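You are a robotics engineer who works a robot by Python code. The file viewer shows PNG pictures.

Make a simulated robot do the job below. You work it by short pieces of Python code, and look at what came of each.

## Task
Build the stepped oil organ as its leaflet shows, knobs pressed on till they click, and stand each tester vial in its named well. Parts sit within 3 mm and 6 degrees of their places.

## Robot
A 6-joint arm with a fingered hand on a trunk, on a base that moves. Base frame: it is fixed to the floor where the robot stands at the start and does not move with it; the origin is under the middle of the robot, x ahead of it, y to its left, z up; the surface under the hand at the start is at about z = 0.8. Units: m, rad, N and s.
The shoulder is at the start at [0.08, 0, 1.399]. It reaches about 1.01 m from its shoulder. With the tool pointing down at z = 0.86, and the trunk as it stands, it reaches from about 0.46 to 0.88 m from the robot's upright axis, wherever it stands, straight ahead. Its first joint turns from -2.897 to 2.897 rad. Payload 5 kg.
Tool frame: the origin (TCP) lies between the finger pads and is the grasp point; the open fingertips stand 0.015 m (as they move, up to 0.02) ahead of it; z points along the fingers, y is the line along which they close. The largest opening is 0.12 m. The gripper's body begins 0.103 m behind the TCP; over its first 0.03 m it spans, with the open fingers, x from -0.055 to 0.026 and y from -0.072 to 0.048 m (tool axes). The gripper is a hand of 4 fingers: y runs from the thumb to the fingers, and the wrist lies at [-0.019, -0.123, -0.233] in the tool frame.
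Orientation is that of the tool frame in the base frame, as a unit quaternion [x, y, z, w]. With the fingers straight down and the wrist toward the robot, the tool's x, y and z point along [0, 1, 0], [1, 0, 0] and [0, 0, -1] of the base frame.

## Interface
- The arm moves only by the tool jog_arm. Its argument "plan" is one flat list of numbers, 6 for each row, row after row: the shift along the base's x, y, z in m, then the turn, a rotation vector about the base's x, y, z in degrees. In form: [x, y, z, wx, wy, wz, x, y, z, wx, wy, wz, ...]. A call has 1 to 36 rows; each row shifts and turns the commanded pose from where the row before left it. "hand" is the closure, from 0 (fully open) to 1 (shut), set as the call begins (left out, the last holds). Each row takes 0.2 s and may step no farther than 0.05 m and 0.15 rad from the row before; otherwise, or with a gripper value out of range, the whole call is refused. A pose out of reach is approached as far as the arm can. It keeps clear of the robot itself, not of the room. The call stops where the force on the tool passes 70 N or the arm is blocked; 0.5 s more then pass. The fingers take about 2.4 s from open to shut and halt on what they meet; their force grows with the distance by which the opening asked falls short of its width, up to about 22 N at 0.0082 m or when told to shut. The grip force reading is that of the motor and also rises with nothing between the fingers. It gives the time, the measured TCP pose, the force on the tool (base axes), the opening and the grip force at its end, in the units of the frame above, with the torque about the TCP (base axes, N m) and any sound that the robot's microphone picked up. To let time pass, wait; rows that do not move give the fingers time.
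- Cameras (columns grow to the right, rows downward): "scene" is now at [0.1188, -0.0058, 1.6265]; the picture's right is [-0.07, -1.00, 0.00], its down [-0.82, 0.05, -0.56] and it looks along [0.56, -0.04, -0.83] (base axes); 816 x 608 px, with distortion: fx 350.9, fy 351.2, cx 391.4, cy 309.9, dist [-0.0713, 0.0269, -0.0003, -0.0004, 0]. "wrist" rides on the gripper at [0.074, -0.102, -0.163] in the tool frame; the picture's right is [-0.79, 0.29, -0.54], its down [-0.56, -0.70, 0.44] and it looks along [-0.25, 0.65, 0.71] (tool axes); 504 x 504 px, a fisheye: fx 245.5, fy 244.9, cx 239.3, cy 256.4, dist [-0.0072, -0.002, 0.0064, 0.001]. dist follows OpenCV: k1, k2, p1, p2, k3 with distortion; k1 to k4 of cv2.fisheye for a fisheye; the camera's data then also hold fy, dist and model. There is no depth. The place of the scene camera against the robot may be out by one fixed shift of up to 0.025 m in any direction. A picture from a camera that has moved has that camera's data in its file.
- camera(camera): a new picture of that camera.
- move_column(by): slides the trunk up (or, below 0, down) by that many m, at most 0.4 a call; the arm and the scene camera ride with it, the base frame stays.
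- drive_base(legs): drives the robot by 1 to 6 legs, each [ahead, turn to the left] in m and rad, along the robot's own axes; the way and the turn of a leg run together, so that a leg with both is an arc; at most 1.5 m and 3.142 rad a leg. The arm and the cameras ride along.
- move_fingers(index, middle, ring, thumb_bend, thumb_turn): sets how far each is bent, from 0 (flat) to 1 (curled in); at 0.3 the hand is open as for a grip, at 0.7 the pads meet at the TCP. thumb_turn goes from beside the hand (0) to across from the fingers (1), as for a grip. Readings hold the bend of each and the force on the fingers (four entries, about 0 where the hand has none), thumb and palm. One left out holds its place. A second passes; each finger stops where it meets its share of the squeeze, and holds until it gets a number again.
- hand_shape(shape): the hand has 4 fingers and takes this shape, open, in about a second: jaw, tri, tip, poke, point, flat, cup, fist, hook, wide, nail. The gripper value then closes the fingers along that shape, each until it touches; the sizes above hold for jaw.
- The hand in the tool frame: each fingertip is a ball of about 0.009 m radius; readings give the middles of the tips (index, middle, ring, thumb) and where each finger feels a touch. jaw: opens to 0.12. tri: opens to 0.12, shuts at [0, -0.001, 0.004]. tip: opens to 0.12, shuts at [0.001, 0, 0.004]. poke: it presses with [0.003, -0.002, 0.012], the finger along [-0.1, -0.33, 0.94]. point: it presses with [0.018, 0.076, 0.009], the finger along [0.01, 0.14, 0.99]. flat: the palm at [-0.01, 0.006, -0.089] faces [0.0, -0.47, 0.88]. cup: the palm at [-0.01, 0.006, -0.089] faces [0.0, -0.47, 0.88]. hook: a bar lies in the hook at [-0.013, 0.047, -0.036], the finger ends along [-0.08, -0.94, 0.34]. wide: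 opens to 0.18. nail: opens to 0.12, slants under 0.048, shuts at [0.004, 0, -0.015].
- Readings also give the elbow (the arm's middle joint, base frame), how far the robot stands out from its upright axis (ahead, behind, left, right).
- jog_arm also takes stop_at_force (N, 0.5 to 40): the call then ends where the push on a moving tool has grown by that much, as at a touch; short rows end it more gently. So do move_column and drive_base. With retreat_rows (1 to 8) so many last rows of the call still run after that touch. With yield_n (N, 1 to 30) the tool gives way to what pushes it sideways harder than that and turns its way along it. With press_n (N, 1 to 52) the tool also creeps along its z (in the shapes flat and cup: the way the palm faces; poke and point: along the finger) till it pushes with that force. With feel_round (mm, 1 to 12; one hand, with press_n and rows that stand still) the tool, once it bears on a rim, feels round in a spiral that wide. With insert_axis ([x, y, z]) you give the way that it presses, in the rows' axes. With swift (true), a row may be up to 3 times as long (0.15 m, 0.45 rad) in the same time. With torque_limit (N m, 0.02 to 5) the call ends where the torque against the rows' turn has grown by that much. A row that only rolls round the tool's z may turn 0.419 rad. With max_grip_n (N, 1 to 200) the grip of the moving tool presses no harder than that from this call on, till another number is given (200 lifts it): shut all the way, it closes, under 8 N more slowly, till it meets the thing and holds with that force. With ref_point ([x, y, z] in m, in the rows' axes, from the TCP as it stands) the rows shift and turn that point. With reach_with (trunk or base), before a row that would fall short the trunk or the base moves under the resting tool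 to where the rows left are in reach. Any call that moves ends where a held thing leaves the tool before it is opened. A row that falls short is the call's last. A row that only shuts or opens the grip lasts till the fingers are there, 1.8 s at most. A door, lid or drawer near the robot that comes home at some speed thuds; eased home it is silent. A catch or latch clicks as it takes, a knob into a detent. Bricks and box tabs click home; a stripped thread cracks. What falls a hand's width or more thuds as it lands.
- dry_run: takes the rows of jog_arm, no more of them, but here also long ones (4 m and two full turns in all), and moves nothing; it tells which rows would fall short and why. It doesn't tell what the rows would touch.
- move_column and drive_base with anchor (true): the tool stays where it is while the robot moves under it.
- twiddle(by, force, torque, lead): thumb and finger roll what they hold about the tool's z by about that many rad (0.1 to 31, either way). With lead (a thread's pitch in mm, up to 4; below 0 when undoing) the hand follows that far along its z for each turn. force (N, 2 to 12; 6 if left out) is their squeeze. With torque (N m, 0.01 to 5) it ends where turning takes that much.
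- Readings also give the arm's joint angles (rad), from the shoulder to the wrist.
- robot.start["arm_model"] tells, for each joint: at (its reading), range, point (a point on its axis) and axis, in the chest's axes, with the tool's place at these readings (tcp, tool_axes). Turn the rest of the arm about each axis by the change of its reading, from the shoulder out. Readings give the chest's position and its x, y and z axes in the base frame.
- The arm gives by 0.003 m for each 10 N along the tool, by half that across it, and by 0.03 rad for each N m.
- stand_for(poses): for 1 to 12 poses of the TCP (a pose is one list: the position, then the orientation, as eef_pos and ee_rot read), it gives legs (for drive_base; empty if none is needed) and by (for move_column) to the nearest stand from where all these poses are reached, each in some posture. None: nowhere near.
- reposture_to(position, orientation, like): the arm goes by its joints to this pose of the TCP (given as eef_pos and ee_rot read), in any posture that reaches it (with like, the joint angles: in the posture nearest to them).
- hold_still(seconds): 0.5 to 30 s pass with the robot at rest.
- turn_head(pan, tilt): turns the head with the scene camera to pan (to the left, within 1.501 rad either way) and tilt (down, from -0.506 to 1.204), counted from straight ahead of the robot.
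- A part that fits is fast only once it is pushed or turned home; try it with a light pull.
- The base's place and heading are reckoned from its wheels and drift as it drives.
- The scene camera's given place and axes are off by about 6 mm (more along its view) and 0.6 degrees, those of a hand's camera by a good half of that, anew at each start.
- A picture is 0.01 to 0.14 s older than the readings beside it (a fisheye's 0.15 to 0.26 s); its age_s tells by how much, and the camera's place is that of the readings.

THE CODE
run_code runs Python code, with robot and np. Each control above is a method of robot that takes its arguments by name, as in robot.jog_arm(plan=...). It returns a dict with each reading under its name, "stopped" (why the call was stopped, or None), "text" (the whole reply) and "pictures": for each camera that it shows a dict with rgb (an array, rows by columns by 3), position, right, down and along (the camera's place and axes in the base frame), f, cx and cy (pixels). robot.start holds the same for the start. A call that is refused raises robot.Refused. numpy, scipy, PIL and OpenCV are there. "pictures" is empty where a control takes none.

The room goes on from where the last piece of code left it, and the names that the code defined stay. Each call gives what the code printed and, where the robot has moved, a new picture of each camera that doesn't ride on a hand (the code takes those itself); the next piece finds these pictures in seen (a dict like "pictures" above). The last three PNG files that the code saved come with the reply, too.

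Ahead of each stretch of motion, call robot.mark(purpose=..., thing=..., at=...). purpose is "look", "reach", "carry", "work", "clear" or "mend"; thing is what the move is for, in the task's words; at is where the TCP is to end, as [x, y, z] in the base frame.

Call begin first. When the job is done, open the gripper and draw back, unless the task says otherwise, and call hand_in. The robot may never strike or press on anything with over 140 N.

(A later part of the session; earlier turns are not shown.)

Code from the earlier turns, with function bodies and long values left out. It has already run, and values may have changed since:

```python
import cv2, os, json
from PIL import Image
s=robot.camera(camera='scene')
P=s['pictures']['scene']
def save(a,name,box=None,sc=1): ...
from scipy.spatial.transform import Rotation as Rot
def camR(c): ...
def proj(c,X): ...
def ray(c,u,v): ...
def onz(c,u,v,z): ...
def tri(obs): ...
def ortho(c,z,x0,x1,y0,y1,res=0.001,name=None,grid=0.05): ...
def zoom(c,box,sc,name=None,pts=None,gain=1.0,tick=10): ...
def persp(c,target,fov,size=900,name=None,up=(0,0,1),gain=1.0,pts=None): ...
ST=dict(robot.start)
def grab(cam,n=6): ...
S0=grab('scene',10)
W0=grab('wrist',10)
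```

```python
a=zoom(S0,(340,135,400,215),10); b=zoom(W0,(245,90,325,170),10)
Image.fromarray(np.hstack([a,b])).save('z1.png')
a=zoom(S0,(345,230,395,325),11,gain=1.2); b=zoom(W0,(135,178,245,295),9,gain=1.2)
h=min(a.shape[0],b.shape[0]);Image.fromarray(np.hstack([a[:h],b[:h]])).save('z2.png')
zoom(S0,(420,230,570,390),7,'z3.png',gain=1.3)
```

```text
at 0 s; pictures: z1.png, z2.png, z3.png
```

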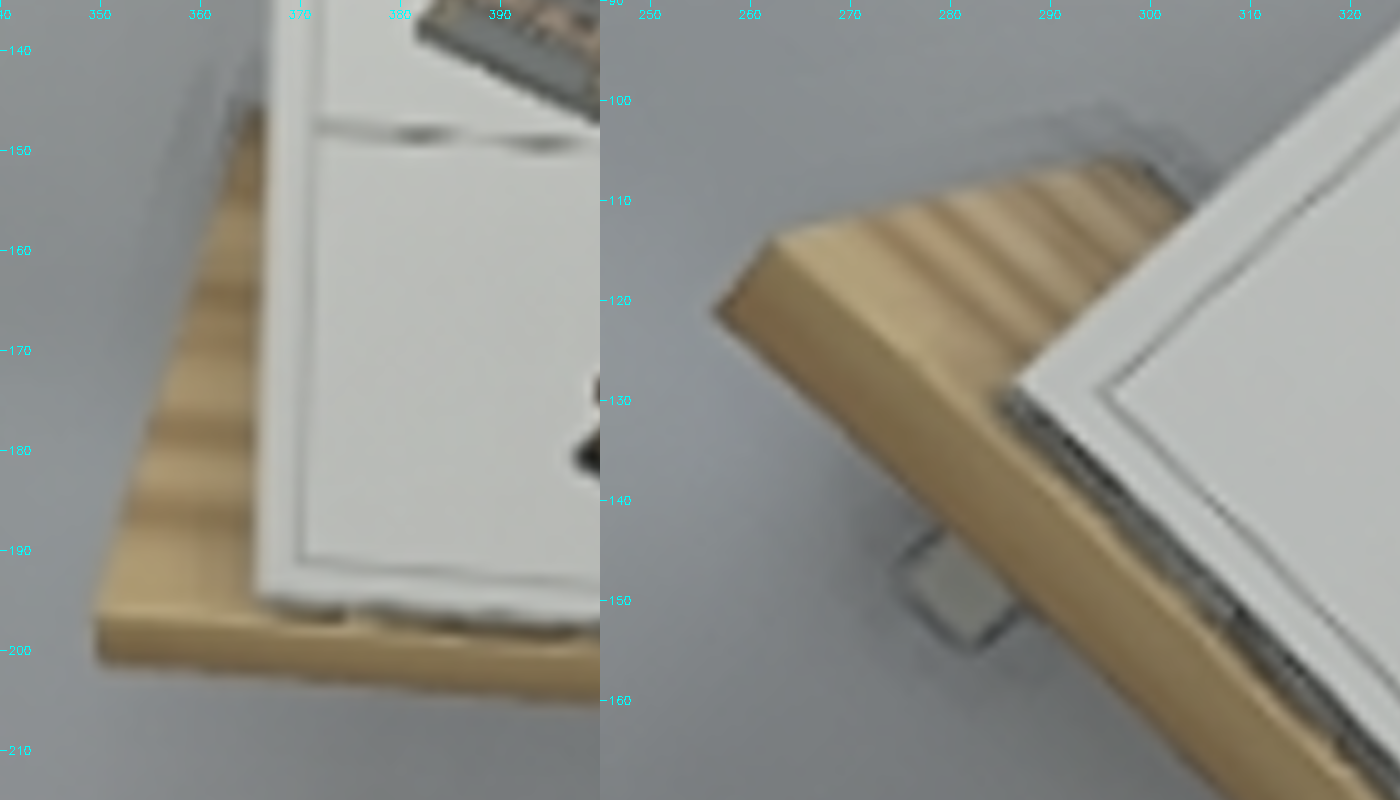

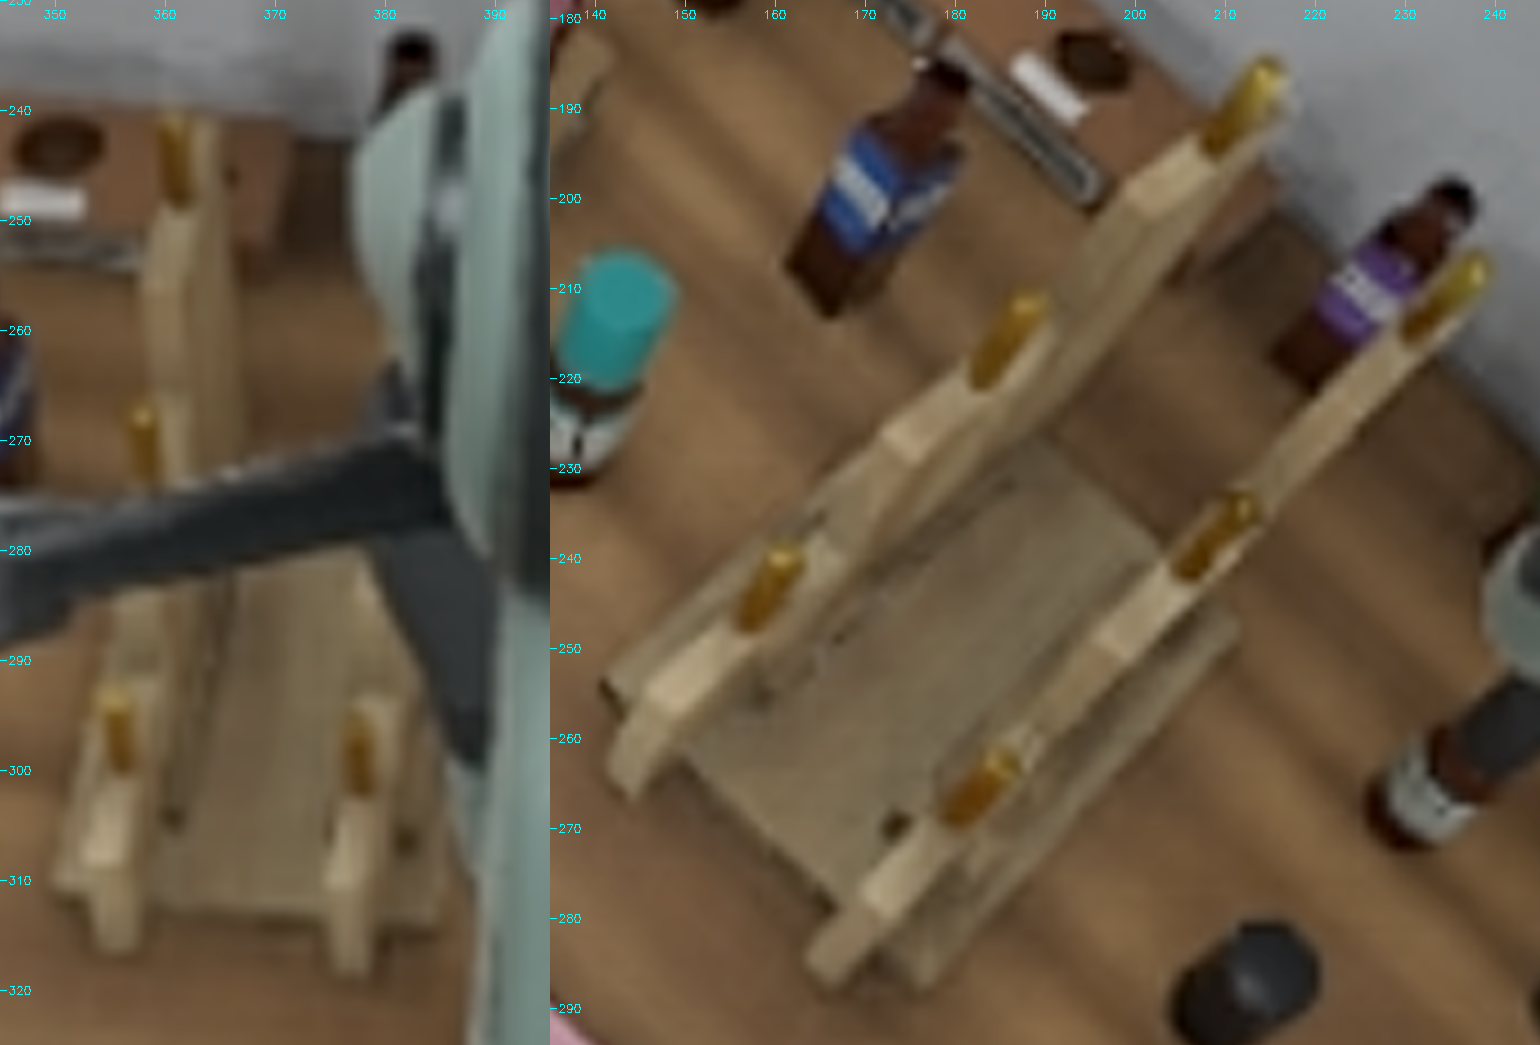

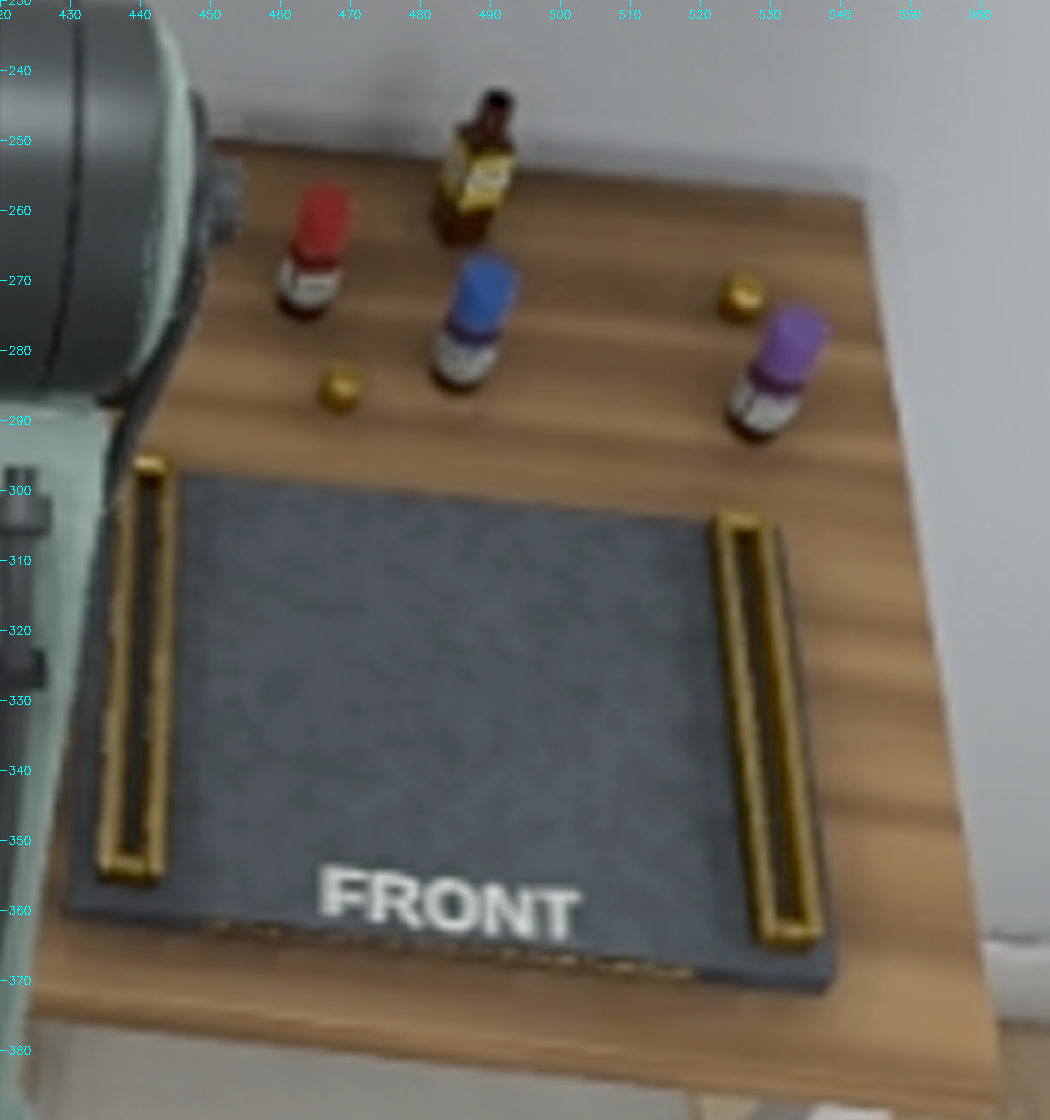

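```python
np.set_printoptions(precision=4,suppress=True,linewidth=160)
S0c=dict(S0);S0c['position']=S0['position']+[0.004,-0.014,0]
TH=np.radians(-10.4)
def T2B(u,v,z,th=None):
    th=TH if th is None else th
    return np.array([u*np.cos(th)-v*np.sin(th),u*np.sin(th)+v*np.cos(th),z])
def B2T(p,th=None):
    th=TH if th is None else th
    p=np.asarray(p);return np.array([p[0]*np.cos(th)+p[1]*np.sin(th),-p[0]*np.sin(th)+p[1]*np.cos(th),p[2]])
def w2(x,y): return (135+(x-550)/9,178+y/9)
def s2(x,y): return (345+x/11,230+y/11)
prs={'ws_ft':((349.6,196),(262.8,113.2)),'ws_fb':((349.8,201.3),(256.2,121)),'ws_bt':((363.8,145.7),(298.3,105.6)),'leaf_c':((370,190.8),(295,129.1)),
'Lpin3top':(s2(173,125),w2(1267,73)),'Lpin2top':(s2(142,415),w2(1028,306)),'Lpin1top':(s2(115,700),w2(785,561)),'Rpin1top':(s2(358,718),w2(1000,764)),
'Lpin3bot':(s2(180,200),w2(1215,145)),'Lpin1bot':(s2(122,765),w2(749,620)),'Rpin1bot':(s2(362,788),w2(960,816)),'Lfrontbot':(s2(118,952),w2(618,790)),'Lfronttop':(s2(103,866),w2(655,712)),
'whitelabel':(s2(42,203),w2(1050,88)),'brownwell3':(s2(59,147),w2(1093,61))}
for k,(a,b) in prs.items():
    X,e=tri([(S0c,*a),(W0,*b)]);print(k,X,B2T(X),e)
for nm,uv in dict(fl=(120,333),fr=(563,387),br=(543,258.5),bl=(185,228)).items(): print(nm,B2T(onz(S0c,*uv,0.8)))
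print('wall shelf right',B2T(onz(S0c,572,214,1.13)))
AM=robot.start['arm_model']
JA=np.array(AM['at']);JR=np.array(AM['range']);JP=np.array(AM['point']);JX=np.array(AM['axis']);TCP0=np.array(AM['tcp']);TA0=np.array(AM['tool_axes']).T
def rodr(a,t):
    K=np.array([[0,-a[2],a[1]],[a[2],0,-a[0]],[-a[1],a[0],0]]);return np.eye(3)+np.sin(t)*K+(1-np.cos(t))*K@K
def fk(q):
    R=np.eye(3);t=np.zeros(3);pts=[];axs=[]
    for i in range(7):
        pts.append(R@JP[i]+t);axs.append(R@JX[i])
        if i==2: continue
        a=JX[i]/np.linalg.norm(JX[i]);Ri=rodr(a,q[i]-JA[i]);t=t+R@(JP[i]-Ri@JP[i]);R=R@Ri
    return R@TCP0+t,R@TA0,np.array(pts),np.array(axs)
IDX=[0,1,3,4,5,6]
def ik(p,R,q0,it=60):
    q=np.array(q0,float)
    for k in range(it):
        t,Rq,pts,axs=fk(q)
        e=np.r_[p-t,0.3*Rot.from_matrix(R@Rq.T).as_rotvec()]
        if np.linalg.norm(e)<2e-4: return q,0.0
        J=np.array([np.r_[np.cross(axs[i],t-pts[i]),0.3*axs[i]] for i in IDX]).T
        dq=J.T@np.linalg.solve(J@J.T+1e-4*np.eye(6),e)
        m=np.abs(dq).max()
        if m>0.4: dq*=0.4/m
        q[IDX]+=dq;q=np.clip(q,JR[:,0],JR[:,1])
    return q,np.linalg.norm(e)
R0=np.array([[0,1,0],[1,0,0],[0,0,-1.]])
def Rz(d): return Rot.from_euler('z',d,degrees=True).as_matrix()
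def Rtool(yaw,pitch=0,roll=0):
    # yaw in table frame; pitch about the tool x, roll about tool y (degrees)
    return Rz(np.degrees(TH)+yaw)@R0@Rot.from_euler('xy',[pitch,roll],degrees=True).as_matrix()
def tochest(p,R,base,cz):
    Rb=Rz(np.degrees(base[2]));return Rb.T@(p-np.array([base[0],base[1],cz])),Rb.T@R
def path_ik(poses,base,cz,q0,n=8):
    q=np.array(q0);out=[]
    for p,R in poses:
        pc,Rc=tochest(p,R,base,cz)
        t,Rq,_,_=fk(q);rv=Rot.from_matrix(Rc@Rq.T).as_rotvec()
        for s_ in np.linspace(0,1,n+1)[1:]:
            q,e=ik(t+(pc-t)*s_,Rot.from_rotvec(rv*s_).as_matrix()@Rq,q)
        out.append((q.copy(),e))
    return out
print(np.linalg.norm(JP[3]-JP[1]),np.linalg.norm(JP[5]-JP[3]))
```

```text
ws_ft [0.7738 0.0308 1.1299] [0.7555 0.1699 1.1299] [array([-0.02,  0.03]), array([ 0.08, -0.03])]
ws_fb [0.7751 0.0314 1.1144] [0.7567 0.1708 1.1144] [array([0.18, 0.04]), array([-0.15, -0.25])]
ws_bt [ 0.9703 -0.0064  1.1334] [0.9555 0.1689 1.1334] [array([0.66, 0.14]), array([-0.48, -0.66])]
leaf_c [ 0.7735 -0.0155  1.1414] [0.7636 0.1244 1.1414] [array([0.12, 0.05]), array([-0.07, -0.22])]
Lpin3top [0.8152 0.0185 0.9482] [0.7985 0.1653 0.9482] [array([-0.12,  0.12]), array([ 0.25, -0.04])]
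Lpin2top [0.7301 0.0282 0.9375] [0.713  0.1595 0.9375] [array([-0.29,  0.24]), array([ 0.58, -0.04])]
Lpin1top [0.667  0.0371 0.9131] [0.6494 0.1569 0.9131] [array([-0.31, -0.43]), array([-0.03,  0.83])]
Rpin1top [ 0.6878 -0.0187  0.871 ] [0.6798 0.1058 0.871 ] [array([-0.34,  0.16]), array([0.54, 0.1 ])]
Lpin3bot [0.8043 0.018  0.9331] [0.7878 0.1629 0.9331] [array([-0.14,  0.14]), array([ 0.29, -0.04])]
Lpin1bot [0.6922 0.0397 0.8533] [0.6736 0.164  0.8533] [array([-0.12, -0.39]), array([-0.22,  0.56])]
Rpin1bot [ 0.6913 -0.0195  0.839 ] [0.6834 0.1057 0.839 ] [array([-0.08, -0.31]), array([-0.18,  0.41])]
Lfrontbot [0.6727 0.0451 0.7982] [0.6535 0.1658 0.7982] [array([ 0.03, -0.23]), array([-0.25,  0.23])]
Lfronttop [0.6662 0.045  0.8466] [0.6471 0.1645 0.8466] [array([-0.05, -0.25]), array([-0.18,  0.34])]
whitelabel [0.9002 0.0626 0.8364] [0.8741 0.2241 0.8364] [array([-0.26,  0.27]), array([ 0.48, -0.07])]
brownwell3 [0.9341 0.0594 0.8246] [0.9081 0.227  0.8246] [array([-0.36,  0.24]), array([0.53, 0.03])]
fl [0.5185 0.8197 0.8   ]
fr [ 0.5019 -0.3894  0.8   ]
br [ 0.9414 -0.3939  0.8   ]
bl [0.9464 0.8251 0.8   ]
wall shelf right [ 0.7567 -0.3177  1.13  ]
0.4089908311930721 0.34203992457021737
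at 0 s; pictures: none, as the robot has not moved
```

```python
Q0=np.array(ST['joint angles'])
def seq_yaw(u,v,z,y0,y1,n=6): return [(T2B(u,v,z),Rtool(y)) for y in np.linspace(y0,y1,n)]
def best_cz(poses,base,czs=np.arange(1.561,1.1,-0.04)):
    ok=[]
    for cz in czs:
        qs=np.array([0,0.4,0,1.8,0,-1.8,0.])
        o=path_ik(poses,base,cz,qs,n=3)
        if o[-1][1]<1e-3:
            q=o[-1][0];ok.append((round(cz,2),round(fk(q)[2][3][2]+cz,2),np.round(q[[3,4,5,6]],2)))
    return ok
K={'cheekL':seq_yaw(0.7,0.165,0.95,0,-90,3)+[(T2B(0.79,0.165,0.90),Rtool(-90,0,20))],
'cheekplR':seq_yaw(0.68,-0.2,0.95,0,-90,3)+[(T2B(0.68,-0.32,0.91),Rtool(-90,0,20))],
'brown':[(T2B(0.905,0.285,0.815),Rtool(0))],'yellow':[(T2B(0.865,0.68,0.815),Rtool(0))],
'plbrown':[(T2B(0.575,-0.2,0.87),Rtool(0))],'plyel':[(T2B(0.695,-0.2,1.0),Rtool(0))],
'pink0':[(T2B(0.572,0.17,0.815),Rtool(0))],'pink+':seq_yaw(0.572,0.17,0.815,0,180),'pink-':seq_yaw(0.572,0.17,0.815,0,-180),
'pink+hi':seq_yaw(0.55,0.17,0.9,0,180),'pink-hi':seq_yaw(0.55,0.17,0.9,0,-180),
'knobR':[(T2B(0.86,-0.33,0.81),Rtool(-20))],'knobL':[(T2B(0.92,0.51,0.81),Rtool(0))]}
print(Rtool(-90,0,20)@np.array([-0.019,-0.123,-0.233]),Rtool(0,20,0)@np.array([-0.019,-0.123,-0.233]))
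for su,sv,hd in [(0.12,0.25,0),(0.12,0.08,0),(0,0,10.4)]:
    b=T2B(su,sv,0);base=[b[0],b[1],TH+np.radians(hd)]
    print('---',su,sv)
    for k,p in K.items():
        ok=best_cz(p,base,np.arange(1.561,1.1,-0.06))
        print(k,(ok[0],ok[-1]) if ok else None)
```

```text
[-0.0737  0.1386  0.2124] [-0.0387 -0.0122  0.261 ]
--- 0.12 0.25
cheekL ((np.float64(1.56), np.float64(1.18), array([ 1.17, -0.71, -1.27,  1.91])), (np.float64(1.26), np.float64(0.91), array([ 1.85, -0.72, -1.91,  1.38])))
cheekplR ((np.float64(1.56), np.float64(1.26), array([ 0.64, -0.33, -0.6 ,  1.03])), (np.float64(1.14), np.float64(0.9), array([ 1.56, -0.19, -1.69,  0.73])))
brown ((np.float64(1.5), np.float64(1.2), array([ 0.58, -0.03, -0.58,  0.05])), (np.float64(1.14), np.float64(0.86), array([ 1.55, -0.02, -1.62,  0.02])))
yellow ((np.float64(1.32), np.float64(1.1), array([ 0.65, -0.43, -1.05,  0.77])), (np.float64(1.14), np.float64(0.94), array([ 1.05, -0.37, -1.47,  0.58])))
plbrown ((np.float64(1.56), np.float64(1.21), array([ 0.93,  0.63, -1.12, -1.29])), (np.float64(1.2), np.float64(0.89), array([ 1.75,  0.61, -1.94, -0.73])))
plyel ((np.float64(1.56), np.float64(1.24), array([ 1.07,  0.52, -1.26, -0.96])), (np.float64(1.2), np.float64(1.0), array([ 1.51,  0.53, -1.96, -0.57])))
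pink0 ((np.float64(1.56), np.float64(1.16), array([ 1.6 ,  0.32, -0.78, -0.54])), (np.float64(1.2), np.float64(0.79), array([ 2.52,  0.24, -1.9 , -0.23])))
pink+ None
pink- None
pink+hi None
pink-hi None
knobR None
knobL ((np.float64(1.38), np.float64(1.11), array([ 0.72, -0.29, -0.89,  0.5 ])), (np.float64(1.14), np.float64(0.9), array([ 1.26, -0.23, -1.5 ,  0.33])))
--- 0.12 0.08
cheekL ((np.float64(1.56), np.float64(1.21), array([ 0.97, -0.73, -1.43,  2.21])), (np.float64(1.32), np.float64(0.98), array([ 1.62, -0.79, -1.94,  1.73])))
cheekplR ((np.float64(1.56), np.float64(1.17), array([ 1.29, -0.42, -0.92,  1.21])), (np.float64(1.14), np.float64(0.84), array([ 2.  , -0.36, -1.97,  0.8 ])))
brown ((np.float64(1.44), np.float64(1.15), array([ 0.72, -0.26, -0.79,  0.44])), (np.float64(1.14), np.float64(0.88), array([ 1.42, -0.18, -1.58,  0.25])))
yellow None
plbrown ((np.float64(1.56), np.float64(1.16), array([ 1.49,  0.53, -1.14, -1.  ])), (np.float64(1.26), np.float64(0.88), array([ 2.17,  0.51, -1.91, -0.57])))
plyel ((np.float64(1.56), np.float64(1.18), array([ 1.59,  0.4 , -1.34, -0.67])), (np.float64(1.32), np.float64(0.99), array([ 1.95,  0.41, -1.92, -0.42])))
pink0 ((np.float64(1.56), np.float64(1.16), array([ 1.61, -0.24, -0.75,  0.4 ])), (np.float64(1.2), np.float64(0.79), array([ 2.54, -0.17, -1.89,  0.17])))
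pink+ ((np.float64(1.56), np.float64(1.21), array([ 0.77,  0.13, -1.83, -2.93])), (np.float64(1.56), np.float64(1.21), array([ 0.77,  0.13, -1.83, -2.93])))
pink- None
pink+hi None
pink-hi None
knobR ((np.float64(1.38), np.float64(1.15), array([ 0.49,  0.24, -0.75, -0.4 ])), (np.float64(1.14), np.float64(0.92), array([ 1.15,  0.17, -1.43, -0.24])))
knobL ((np.float64(1.2), np.float64(1.06), array([ 0.53, -0.39, -1.12,  0.68])), (np.float64(1.14), np.float64(1.0), array([ 0.67, -0.37, -1.27,  0.62])))
--- 0 0
cheekL ((np.float64(1.44), np.float64(1.23), array([ 0.4 , -0.74, -1.39,  2.27])), (np.float64(1.14), np.float64(0.96), array([ 1.14, -0.81, -1.99,  1.7 ])))
cheekplR ((np.float64(1.56), np.float64(1.21), array([ 0.95, -0.59, -0.93,  1.53])), (np.float64(1.14), np.float64(0.87), array([ 1.73, -0.49, -1.88,  0.99])))
brown None
yellow None
plbrown ((np.float64(1.56), np.float64(1.17), array([ 1.34,  0.4 , -0.97, -0.7 ])), (np.float64(1.2), np.float64(0.85), array([ 2.07,  0.35, -1.93, -0.34])))
plyel ((np.float64(1.56), np.float64(1.21), array([ 1.33,  0.28, -1.18, -0.47])), (np.float64(1.2), np.float64(0.96), array([ 1.73,  0.28, -1.97, -0.25])))
pink0 ((np.float64(1.56), np.float64(1.16), array([ 1.28, -0.3 , -0.76,  0.51])), (np.float64(1.14), np.float64(0.78), array([ 2.22, -0.23, -1.97,  0.19])))
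pink+ ((np.float64(1.44), np.float64(1.23), array([ 0.21,  0.17, -1.76, -2.89])), (np.float64(1.44), np.float64(1.23), array([ 0.21,  0.17, -1.76, -2.89])))
pink- None
pink+hi None
pink-hi None
knobR ((np.float64(1.2), np.float64(1.09), array([ 0.33,  0.08, -0.89, -0.13])), (np.float64(1.14), np.float64(1.02), array([ 0.56,  0.07, -1.1 , -0.11])))
knobL None
at 0 s; pictures: none, as the robot has not moved
```

```python
def czrange(p,R,base,qs,czs=np.arange(1.56,1.08,-0.02)):
    ok=[]
    for cz in czs:
        pc,Rc=tochest(p,R,base,cz)
        q0=np.array(qs,float);q0[0]=-np.arctan2(pc[1],pc[0]-0.08)
        q,e=ik(pc,Rc,q0,40)
        if e<1e-3: ok.append((cz,q))
    if not ok: return None
    return '%.2f..%.2f'%(ok[-1][0],ok[0][0]),np.round(ok[len(ok)//2][1][[3,4,5,6]],2)
for su in (0.09,0.12):
  for sv in (0.02,0.10,0.13,0.16):
    b=T2B(su,sv,0);base=[b[0],b[1],TH]
    print('--',su,sv)
    for yaw,roll in ((180,0),(180,6),(174,6),(180,-4)):
        print(' pink',yaw,roll,czrange(T2B(0.572,0.165,0.812),Rtool(yaw,0,roll),base,[0,0.6,0,0.8,0.1,-1.8,-2.8]))
    print(' yel',czrange(T2B(0.865,0.68,0.812),Rtool(0,0,6),base,[0,1.0,0,0.8,0,-1.2,0.5]),' brown',czrange(T2B(0.905,0.285,0.812),Rtool(0,0,6),base,[0,1.0,0,0.8,0,-1.2,0.5]))
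```

```text
-- 0.09 0.02
 pink 180 0 ('1.50..1.54', array([ 0.72,  0.19, -1.87, -2.84]))
 pink 180 6 ('1.50..1.54', array([ 0.62,  0.13, -1.84, -2.77]))
 pink 174 6 ('1.50..1.54', array([ 0.63,  0.18, -1.83, -2.69]))
 pink 180 -4 ('1.50..1.56', array([ 0.76,  0.23, -1.88, -2.89]))
 yel None  brown ('1.10..1.40', array([ 1.09, -0.13, -1.23,  0.39]))
-- 0.09 0.1
 pink 180 0 ('1.52..1.56', array([ 0.72,  0.1 , -1.85, -2.99]))
 pink 180 6 ('1.52..1.56', array([ 0.66,  0.04, -1.83, -2.91]))
 pink 174 6 ('1.50..1.56', array([ 0.79,  0.09, -1.92, -2.82]))
 pink 180 -4 None
 yel None  brown ('1.10..1.44', array([ 1.18, -0.06, -1.23,  0.26]))
-- 0.09 0.13
 pink 180 0 None
 pink 180 6 ('1.52..1.56', array([ 0.7 ,  0.01, -1.85, -2.96]))
 pink 174 6 ('1.52..1.56', array([ 0.69,  0.06, -1.84, -2.88]))
 pink 180 -4 None
 yel None  brown ('1.10..1.46', array([ 1.17, -0.03, -1.19,  0.22]))
-- 0.09 0.16
 pink 180 0 None
 pink 180 6 None
 pink 174 6 ('1.52..1.56', array([ 0.71,  0.02, -1.86, -2.94]))
 pink 180 -4 None
 yel ('1.10..1.14', array([ 0.38, -0.36, -1.12,  0.8 ]))  brown ('1.10..1.46', array([ 1.2 ,  0.  , -1.2 ,  0.17]))
-- 0.12 0.02
 pink 180 0 ('1.52..1.56', array([ 0.79,  0.2 , -1.86, -2.82]))
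 pink 180 6 ('1.52..1.56', array([ 0.71,  0.14, -1.84, -2.75]))
 pink 174 6 ('1.50..1.56', array([ 0.85,  0.2 , -1.92, -2.66]))
 pink 180 -4 ('1.52..1.56', array([ 0.83,  0.24, -1.87, -2.88]))
 yel None  brown ('1.10..1.46', array([ 1.17, -0.15, -1.21,  0.41]))
-- 0.12 0.1
 pink 180 0 ('1.52..1.56', array([ 0.91,  0.11, -1.93, -2.97]))
 pink 180 6 ('1.52..1.56', array([ 0.87,  0.05, -1.92, -2.89]))
 pink 174 6 ('1.52..1.56', array([ 0.86,  0.1 , -1.91, -2.81]))
 pink 180 -4 None
 yel None  brown ('1.10..1.48', array([ 1.29, -0.06, -1.25,  0.27]))
-- 0.12 0.13
 pink 180 0 None
 pink 180 6 ('1.54..1.56', array([ 0.9 ,  0.01, -1.93, -2.95]))
 pink 174 6 ('1.52..1.56', array([ 0.89,  0.06, -1.93, -2.87]))
 pink 180 -4 None
 yel ('1.10..1.16', array([ 0.44, -0.39, -1.18,  0.84]))  brown ('1.10..1.50', array([ 1.28, -0.03, -1.21,  0.23]))
-- 0.12 0.16
 pink 180 0 None
 pink 180 6 None
 pink 174 6 ('1.54..1.56', array([ 0.91,  0.02, -1.93, -2.93]))
 pink 180 -4 None
 yel ('1.10..1.24', array([ 0.67, -0.36, -1.23,  0.78]))  brown ('1.10..1.50', array([ 1.3 , -0.  , -1.22,  0.17]))
at 0 s; pictures: none, as the robot has not moved
```

```python
LOG=[]
def upd(r,show=True):
    global ST
    ST=r;LOG.append({k:v for k,v in r.items() if k!='pictures'})
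    if show:
        R=Rot.from_quat(r['ee_rot']).as_matrix()
        print('t',r['time_s'],'stop',r['stopped'],'| T',B2T(r['eef_pos']),'ypr',ypr(R).round(1),'F',r['ft_force'],'Tq',r['wrist_torque'],'w',r['gripper_width'],'g',r['gripper_force'],'cz',r['chest position'][2],'q',r['joint angles'])
        extra={k:v for k,v in r.items() if k not in robot.start and k!='pictures'}
        if extra: print('   ',extra)
    return r
def ypr(R):
    M=R0.T@Rz(-np.degrees(TH))@R   # = Rz(-yaw) Rx Ry in tool axes
    e=Rot.from_matrix(M).as_euler('yxz'[::1],degrees=True) if False else Rot.from_matrix(M).as_euler('xyz',degrees=True)
    return np.array([-e[2],e[0],e[1]])
print(ypr(Rtool(-90,5,20)),ypr(Rtool(170,-5,6)))
robot.mark(purpose='reach',thing='stepped side cheek (stand nearer the table)',at=[0.645,-0.055,1.07])
r=upd(robot.drive_base(legs=[[0.10,0.0]]))
print(r['text'])
S1=grab('scene',8);W1=grab('wrist',8)
print(S1['position'],W1['position'])
save(W1['rgb'],'w.png',None,2)
```

```text
[-90.   5.  20.] [170.  -5.   6.]
t 1.3 stop None | T [0.6437 0.0617 1.0714] ypr [10.4 -0.3  0. ] F [-1.1, 0.0, -0.3] Tq [0.02, -0.02, -0.01] w 0.1196 g 0.0 cz 1.3986 q [0.215, 0.295, 0.0, 2.358, 0.141, -2.011, -0.112]
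time_s: 1.3
eef_pos: [0.6443, -0.0555, 1.0714]
ee_rot: [0.707, 0.707, 0.002, 0.002]
ft_force: [-1.1, 0.0, -0.3]
wrist_torque: [0.02, -0.02, -0.01]
gripper_width: 0.1196
gripper_force: 0.0
shape: jaw
bend: [0.3, 0.3, 0.3, 0.3, 0.97]
finger forces: [0.0, 0.0, 0.0, 0.1, 0.0, 0.1]
fingertips: [[0.0075, 0.068, 0.0038], [-0.0136, 0.069, 0.0052], [-0.0358, 0.0692, 0.0002], [-0.0002, -0.0686, 0.002]]
joint angles: [0.215, 0.295, 0.0, 2.358, 0.141, -2.011, -0.112]
elbow: [0.3329, -0.0302, 1.0211]
trunk travel left (down, up): [-0.678, 0.162]
robot x, y, heading: [0.1054, -0.001, 0.002]
stands out: [0.635, 0.296, 0.338, 0.338]
chest position: [0.0981, 0.0007, 1.3986]
chest axes: [[1.0, -0.0001, 0.0018], [0.0001, 1.0, 0.0], [-0.0018, 0.0, 1.0]]
head pan, tilt: [-0.065, 0.97]
[ 0.216  -0.0057  1.6267] [0.5402 0.0189 1.2321]
at 1 s; pictures: scene, w.png
```

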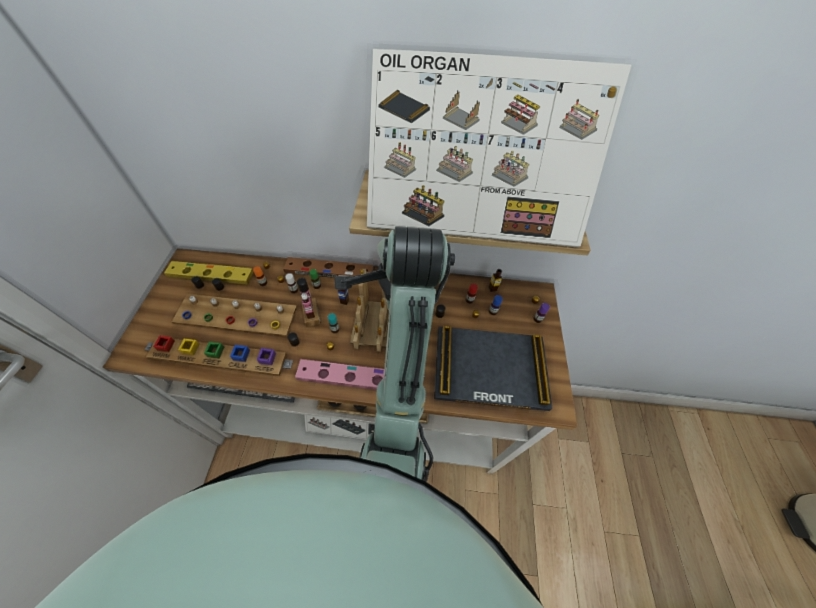

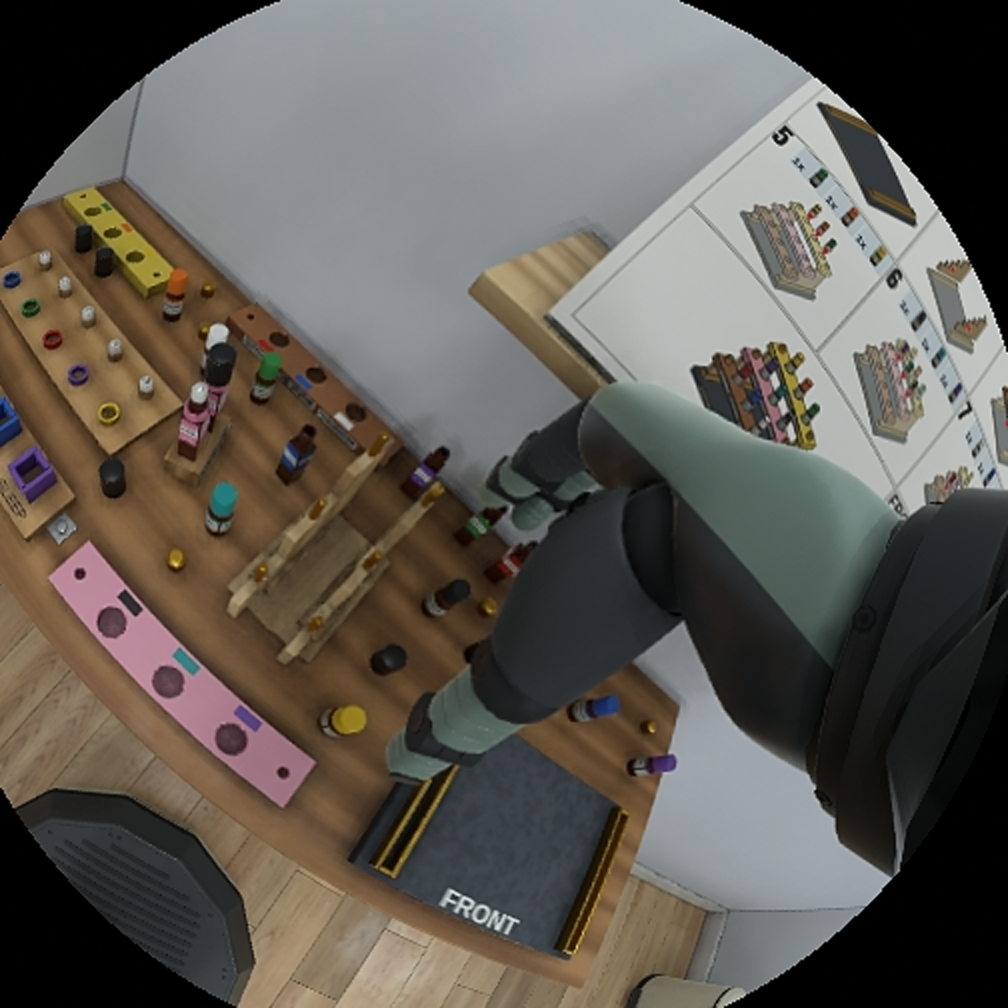

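```python
print({k:v for k,v in W1.items() if k!='rgb'});print({k:v for k,v in S1.items() if k!='rgb'})
zoom(S1,(365,65,630,245),6,'leaf.png',tick=50)
v=persp(W1,[0.80,-0.13,1.2],85,1300,'l2.png')
v=persp(W1,[0.78,0.02,0.83],65,1300,'l3.png',gain=1.2)
```

```text
{'position': array([0.5402, 0.0189, 1.2321]), 'right': array([ 0.2839, -0.7905,  0.5428]), 'down': array([-0.6983, -0.5583, -0.448 ]), 'along': array([ 0.6571, -0.2518, -0.7105]), 'f': 245.5, 'cx': 239.3, 'cy': 256.4, 'fy': 244.9, 'dist': array([-0.0072, -0.002 ,  0.0064,  0.001 ]), 'model': 'fisheye', 'age_s': 0.229, 'tcp': array([ 0.6443, -0.0555,  1.0714]), 'rot': array([0.707, 0.707, 0.002, 0.002])}
{'position': array([ 0.216 , -0.0057,  1.6267]), 'right': array([-0.0655, -0.9979, -0.0001]), 'down': array([-0.8227,  0.0541, -0.566 ]), 'along': array([ 0.5648, -0.0369, -0.8244]), 'f': 350.9, 'cx': 391.4, 'cy': 309.9, 'fy': 351.2, 'dist': array([-0.0713,  0.0269, -0.0003, -0.0004,  0.    ]), 'model': 'radial', 'age_s': 0.114, 'tcp': array([ 0.6443, -0.0555,  1.0714]), 'rot': array([0.707, 0.707, 0.002, 0.002])}
at 1 s; pictures: leaf.png, l2.png, l3.png
```

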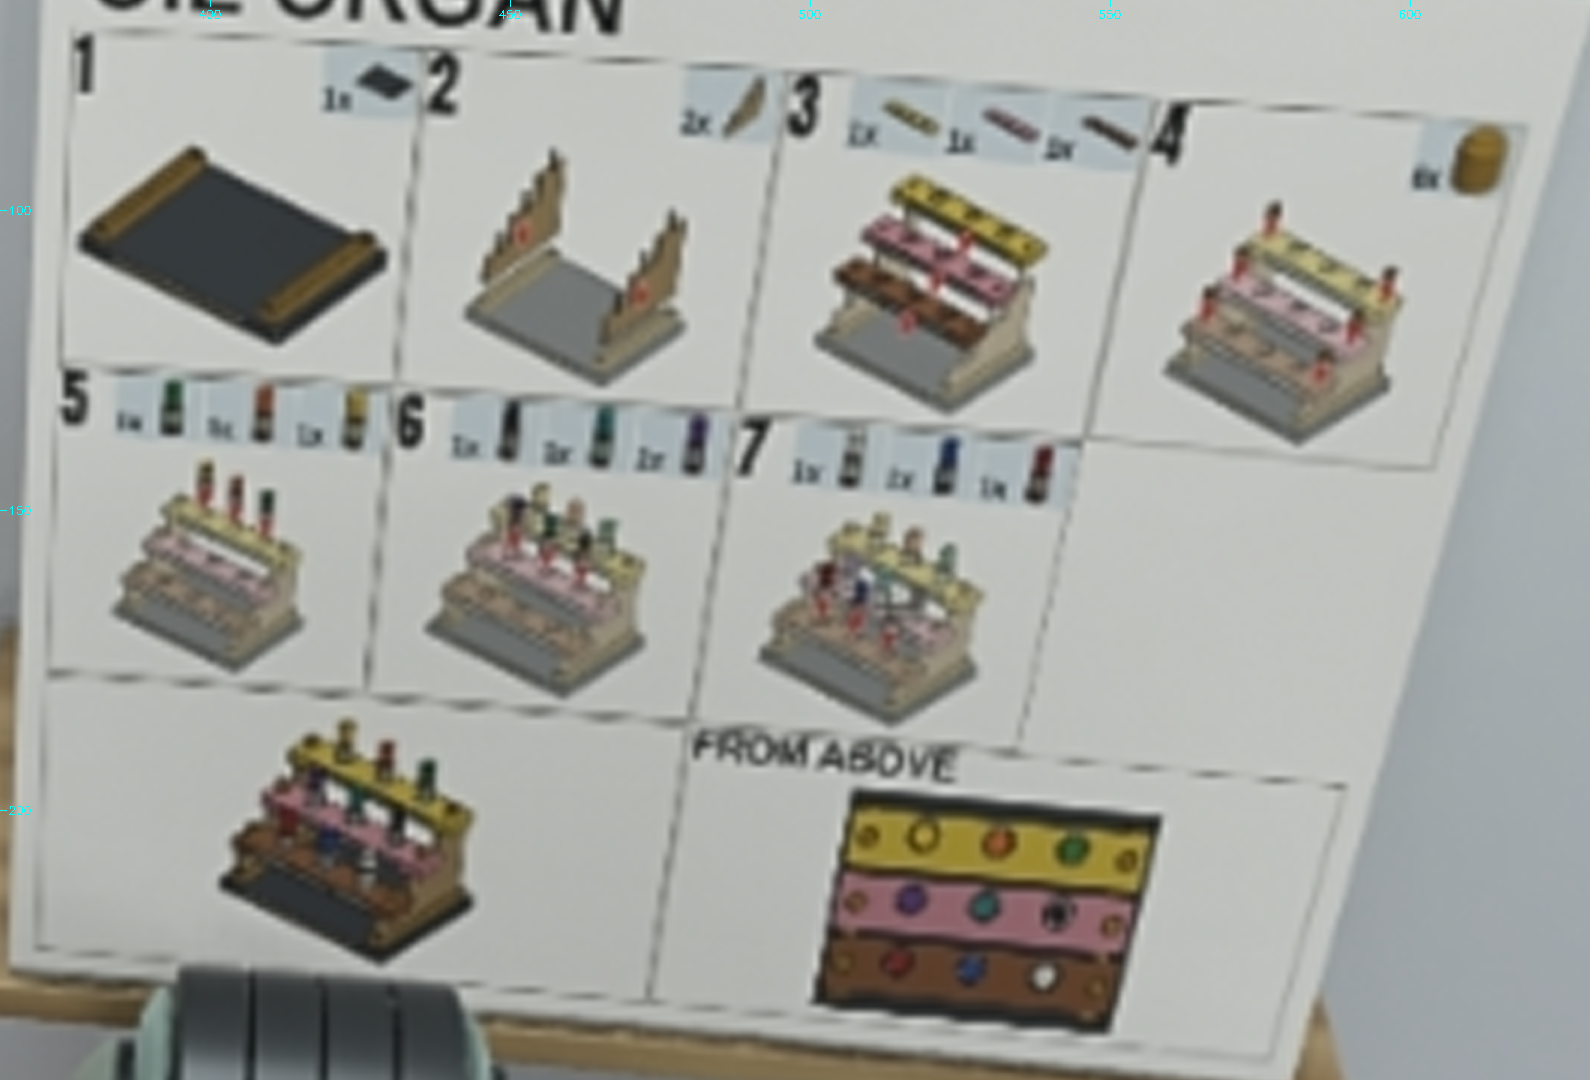

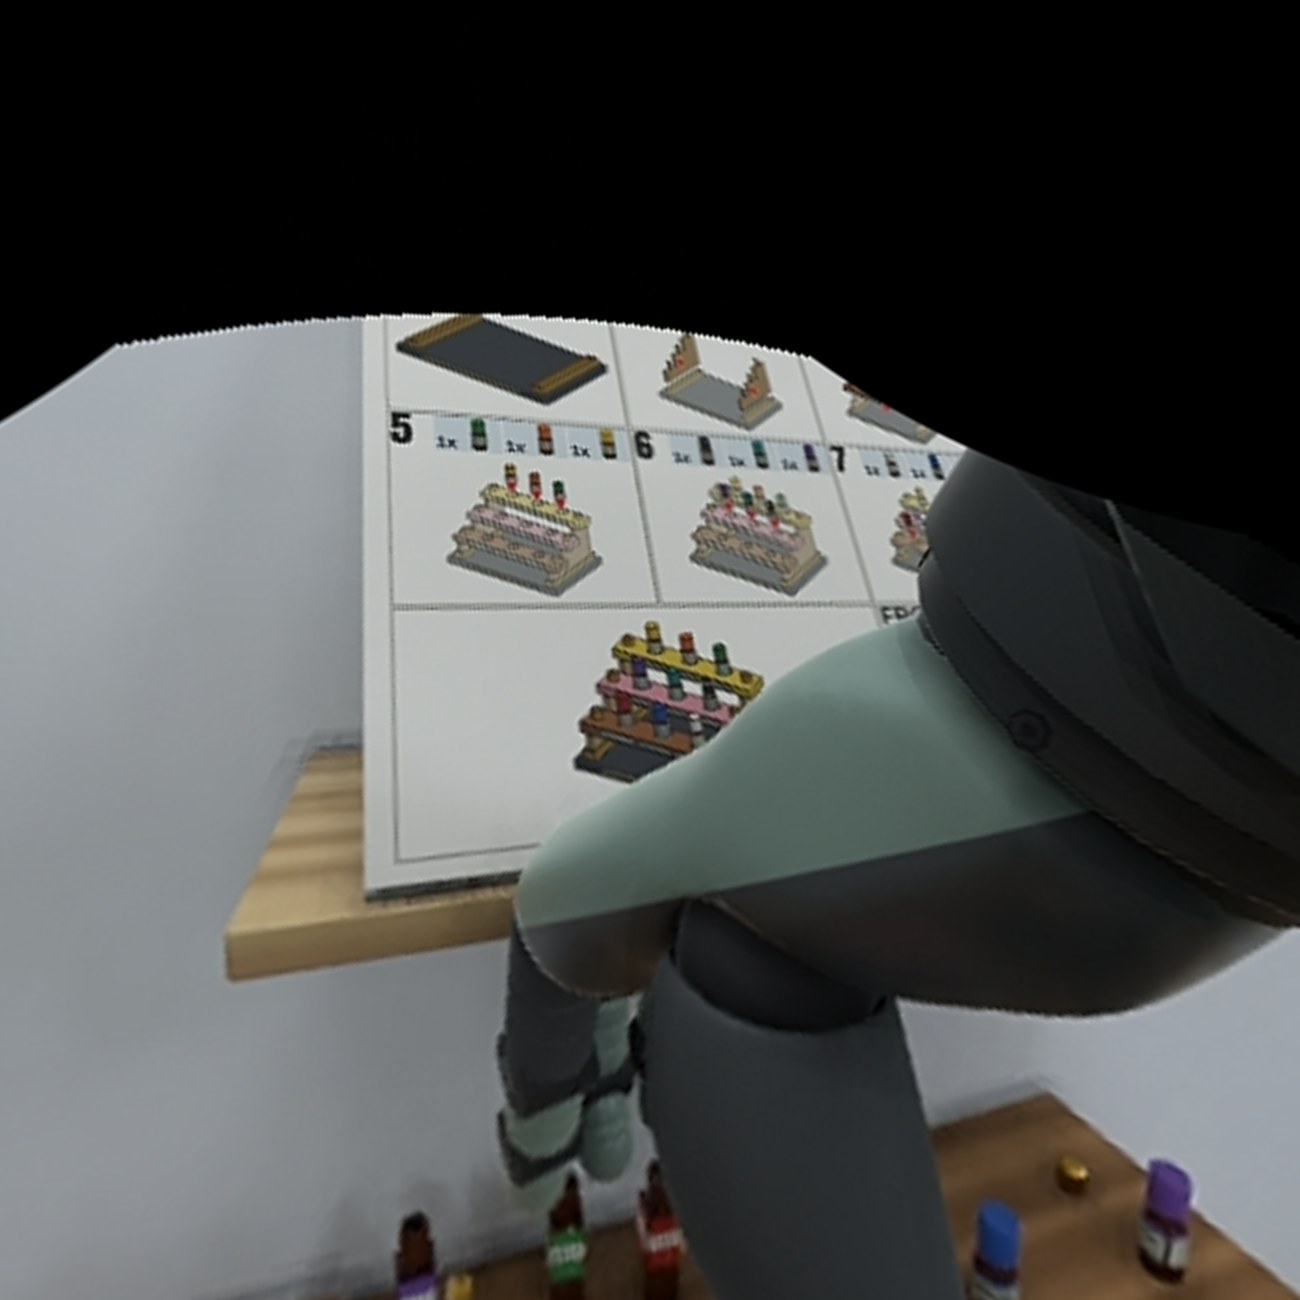

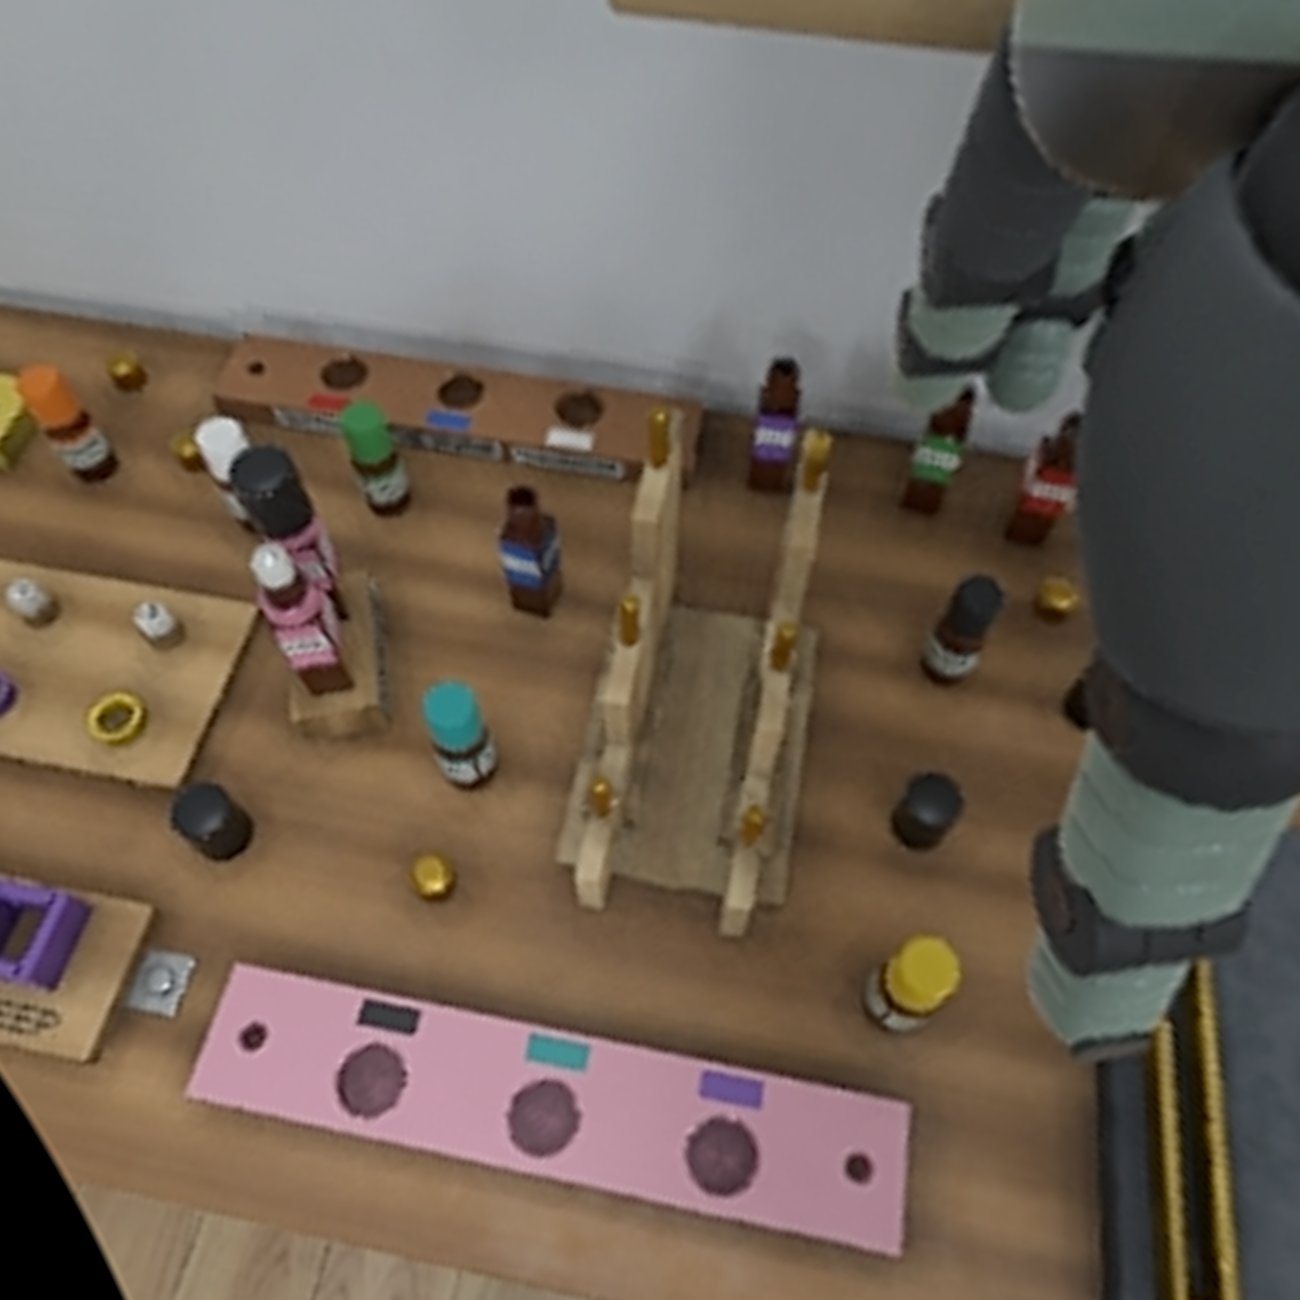

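```python
from scipy.spatial.transform import Slerp
def cur(): return np.array(ST['eef_pos']),Rot.from_quat(ST['ee_rot']).as_matrix()
CMD=None
def mkrows(wps,start=None,step=0.035,ang=0.13,blend=0.03,ease=True):
    p0,R0_=start if start is not None else cur()
    Ps=[np.array(p0)];Rs=[R0_]
    for p,R in wps:
        Ps.append(np.array(p,float));Rs.append(Rs[-1] if R is None else R)
    # dense path
    D=[Ps[0]];RR=[Rot.from_matrix(Rs[0])]
    for i in range(1,len(Ps)):
        rv=Rot.from_matrix(Rs[i]@Rs[i-1].T).as_rotvec()
        L=max(np.linalg.norm(Ps[i]-Ps[i-1])/step,np.linalg.norm(rv)/ang,1e-3)
        n=max(1,int(np.ceil(L*20)))
        for k in range(1,n+1):
            D.append(Ps[i-1]+(Ps[i]-Ps[i-1])*k/n);RR.append(Rot.from_rotvec(rv*k/n)*Rot.from_matrix(Rs[i-1]))
    D=np.array(D);N=len(D)-1
    w=int(blend/step*20)
    if w>0 and len(Ps)>2:
        D2=D.copy()
        for i in range(1,N):
            h=min(w,i,N-i);D2[i]=D[i-h:i+h+1].mean(0)
        D=D2
    L=N/20
    if ease and L>1.5:
        n=int(np.ceil(L+1.0));wt=np.ones(n);wt[0]=0.55;wt[-1]=0.45
    else:
        n=max(1,int(np.ceil(L-1e-6)));wt=np.ones(n)
    ss=np.r_[0,np.cumsum(wt)]/wt.sum()*N
    sl=Slerp(np.arange(N+1),Rot.concatenate(RR))
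    pp=np.array([np.interp(ss,np.arange(N+1),D[:,k]) for k in range(3)]).T
    rr=sl(np.clip(ss,0,N))
    return np.array([np.r_[pp[i+1]-pp[i],np.degrees((rr[i+1]*rr[i].inv()).as_rotvec())] for i in range(n)])
def flat(rows): return [round(float(x),5) for x in np.asarray(rows).ravel()]
def dry(wps,**k):
    rows=mkrows(wps,**k);r=robot.dry_run(plan=flat(rows));print(len(rows),r['text']);return r
def go(wps,step=0.035,ang=0.13,blend=0.03,ease=True,extra=0,start=None,**kw):
    global CMD
    rows=mkrows(wps,start=start,step=step,ang=ang,blend=blend,ease=ease)
    if extra: rows=np.vstack([rows,np.zeros((extra,6))])
    r=robot.jog_arm(plan=flat(rows),**kw)
    upd(r)
    print('   err mm',(B2T(np.array(r['eef_pos'])-wps[-1][0])*1000).round(1),'rows',len(rows))
    return r
V={'S0':S0,'W0':W0,'S1':S1,'W1':W1}
def snap(name,n=4,scene=True):
    V['W'+name]=grab('wrist',n);V['W'+name]['st']=LOG[-1]
    if scene: V['S'+name]=grab('scene',n);V['S'+name]['st']=LOG[-1]
    return V['W'+name]
wp=[(T2B(0.655,0.11,1.045),Rtool(-45,0,12))]
dry(wp+[(T2B(0.70,0.165,1.01),Rtool(-90,0,25)),(T2B(0.79,0.165,0.89),Rtool(-90,0,25))])
robot.mark(purpose='reach',thing='left stepped side cheek',at=list(T2B(0.79,0.165,0.89)))
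r=go(wp,hand=0.5)
print(r['text'])
c=snap('2');save(c['rgb'],'w.png',None,2)
```

```text
20 would fall short: row 14 (row 14: joint 5 at its end (1 is at the shoulder); short by 0.005 m and 0.07 rad; another posture of the arm reaches the last pose; with reach_with the robot looks for a place from which the rows are in reach)
fingertips at the last pose, as now bent (base frame): [[0.804, -0.048, 0.889], [0.785, -0.046, 0.879], [0.763, -0.042, 0.874], [0.82, 0.088, 0.888]]
t 3.6 stop None | T [0.6572 0.1106 1.045 ] ypr [-45.1  -0.   12. ] F [1.0, 0.2, 0.1] Tq [-0.01, 0.04, 0.02] w 0.0603 g 0.2 cz 1.3992 q [-0.147, 0.246, 0.0, 2.281, -0.534, -1.981, 0.831]
    {"joints allow a turn about the tool's z of": [0.0, -2.094]}
   err mm [2.2 0.6 0. ] rows 9
time_s: 3.6
eef_pos: [0.6664, -0.0099, 1.045]
ee_rot: [0.95, 0.295, 0.1, -0.031]
ft_force: [1.0, 0.2, 0.1]
wrist_torque: [-0.01, 0.04, 0.02]
gripper_width: 0.0603
gripper_force: 0.2
shape: jaw
bend: [0.5, 0.5, 0.5, 0.5, 1.0]
finger forces: [0.0, 0.0, 0.0, 0.0, 0.0, 0.1]
fingertips: [[0.0082, 0.0385, 0.0049], [-0.0143, 0.0391, 0.0039], [-0.036, 0.0397, 0.0001], [0.0002, -0.0402, 0.0027]]
joint angles: [-0.147, 0.246, 0.0, 2.281, -0.534, -1.981, 0.831]
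elbow: [0.3144, 0.0216, 1.016]
joints allow a turn about the tool's z of: [0.0, -2.094]
trunk travel left (down, up): [-0.678, 0.162]
robot x, y, heading: [0.1054, -0.001, 0.002]
stands out: [0.615, 0.296, 0.338, 0.338]
chest position: [0.0994, -0.0017, 1.3992]
chest axes: [[1.0, -0.0001, 0.0], [0.0001, 1.0, 0.0001], [0.0, -0.0001, 1.0]]
head pan, tilt: [-0.065, 0.97]
at 4 s; pictures: scene, w.png
```

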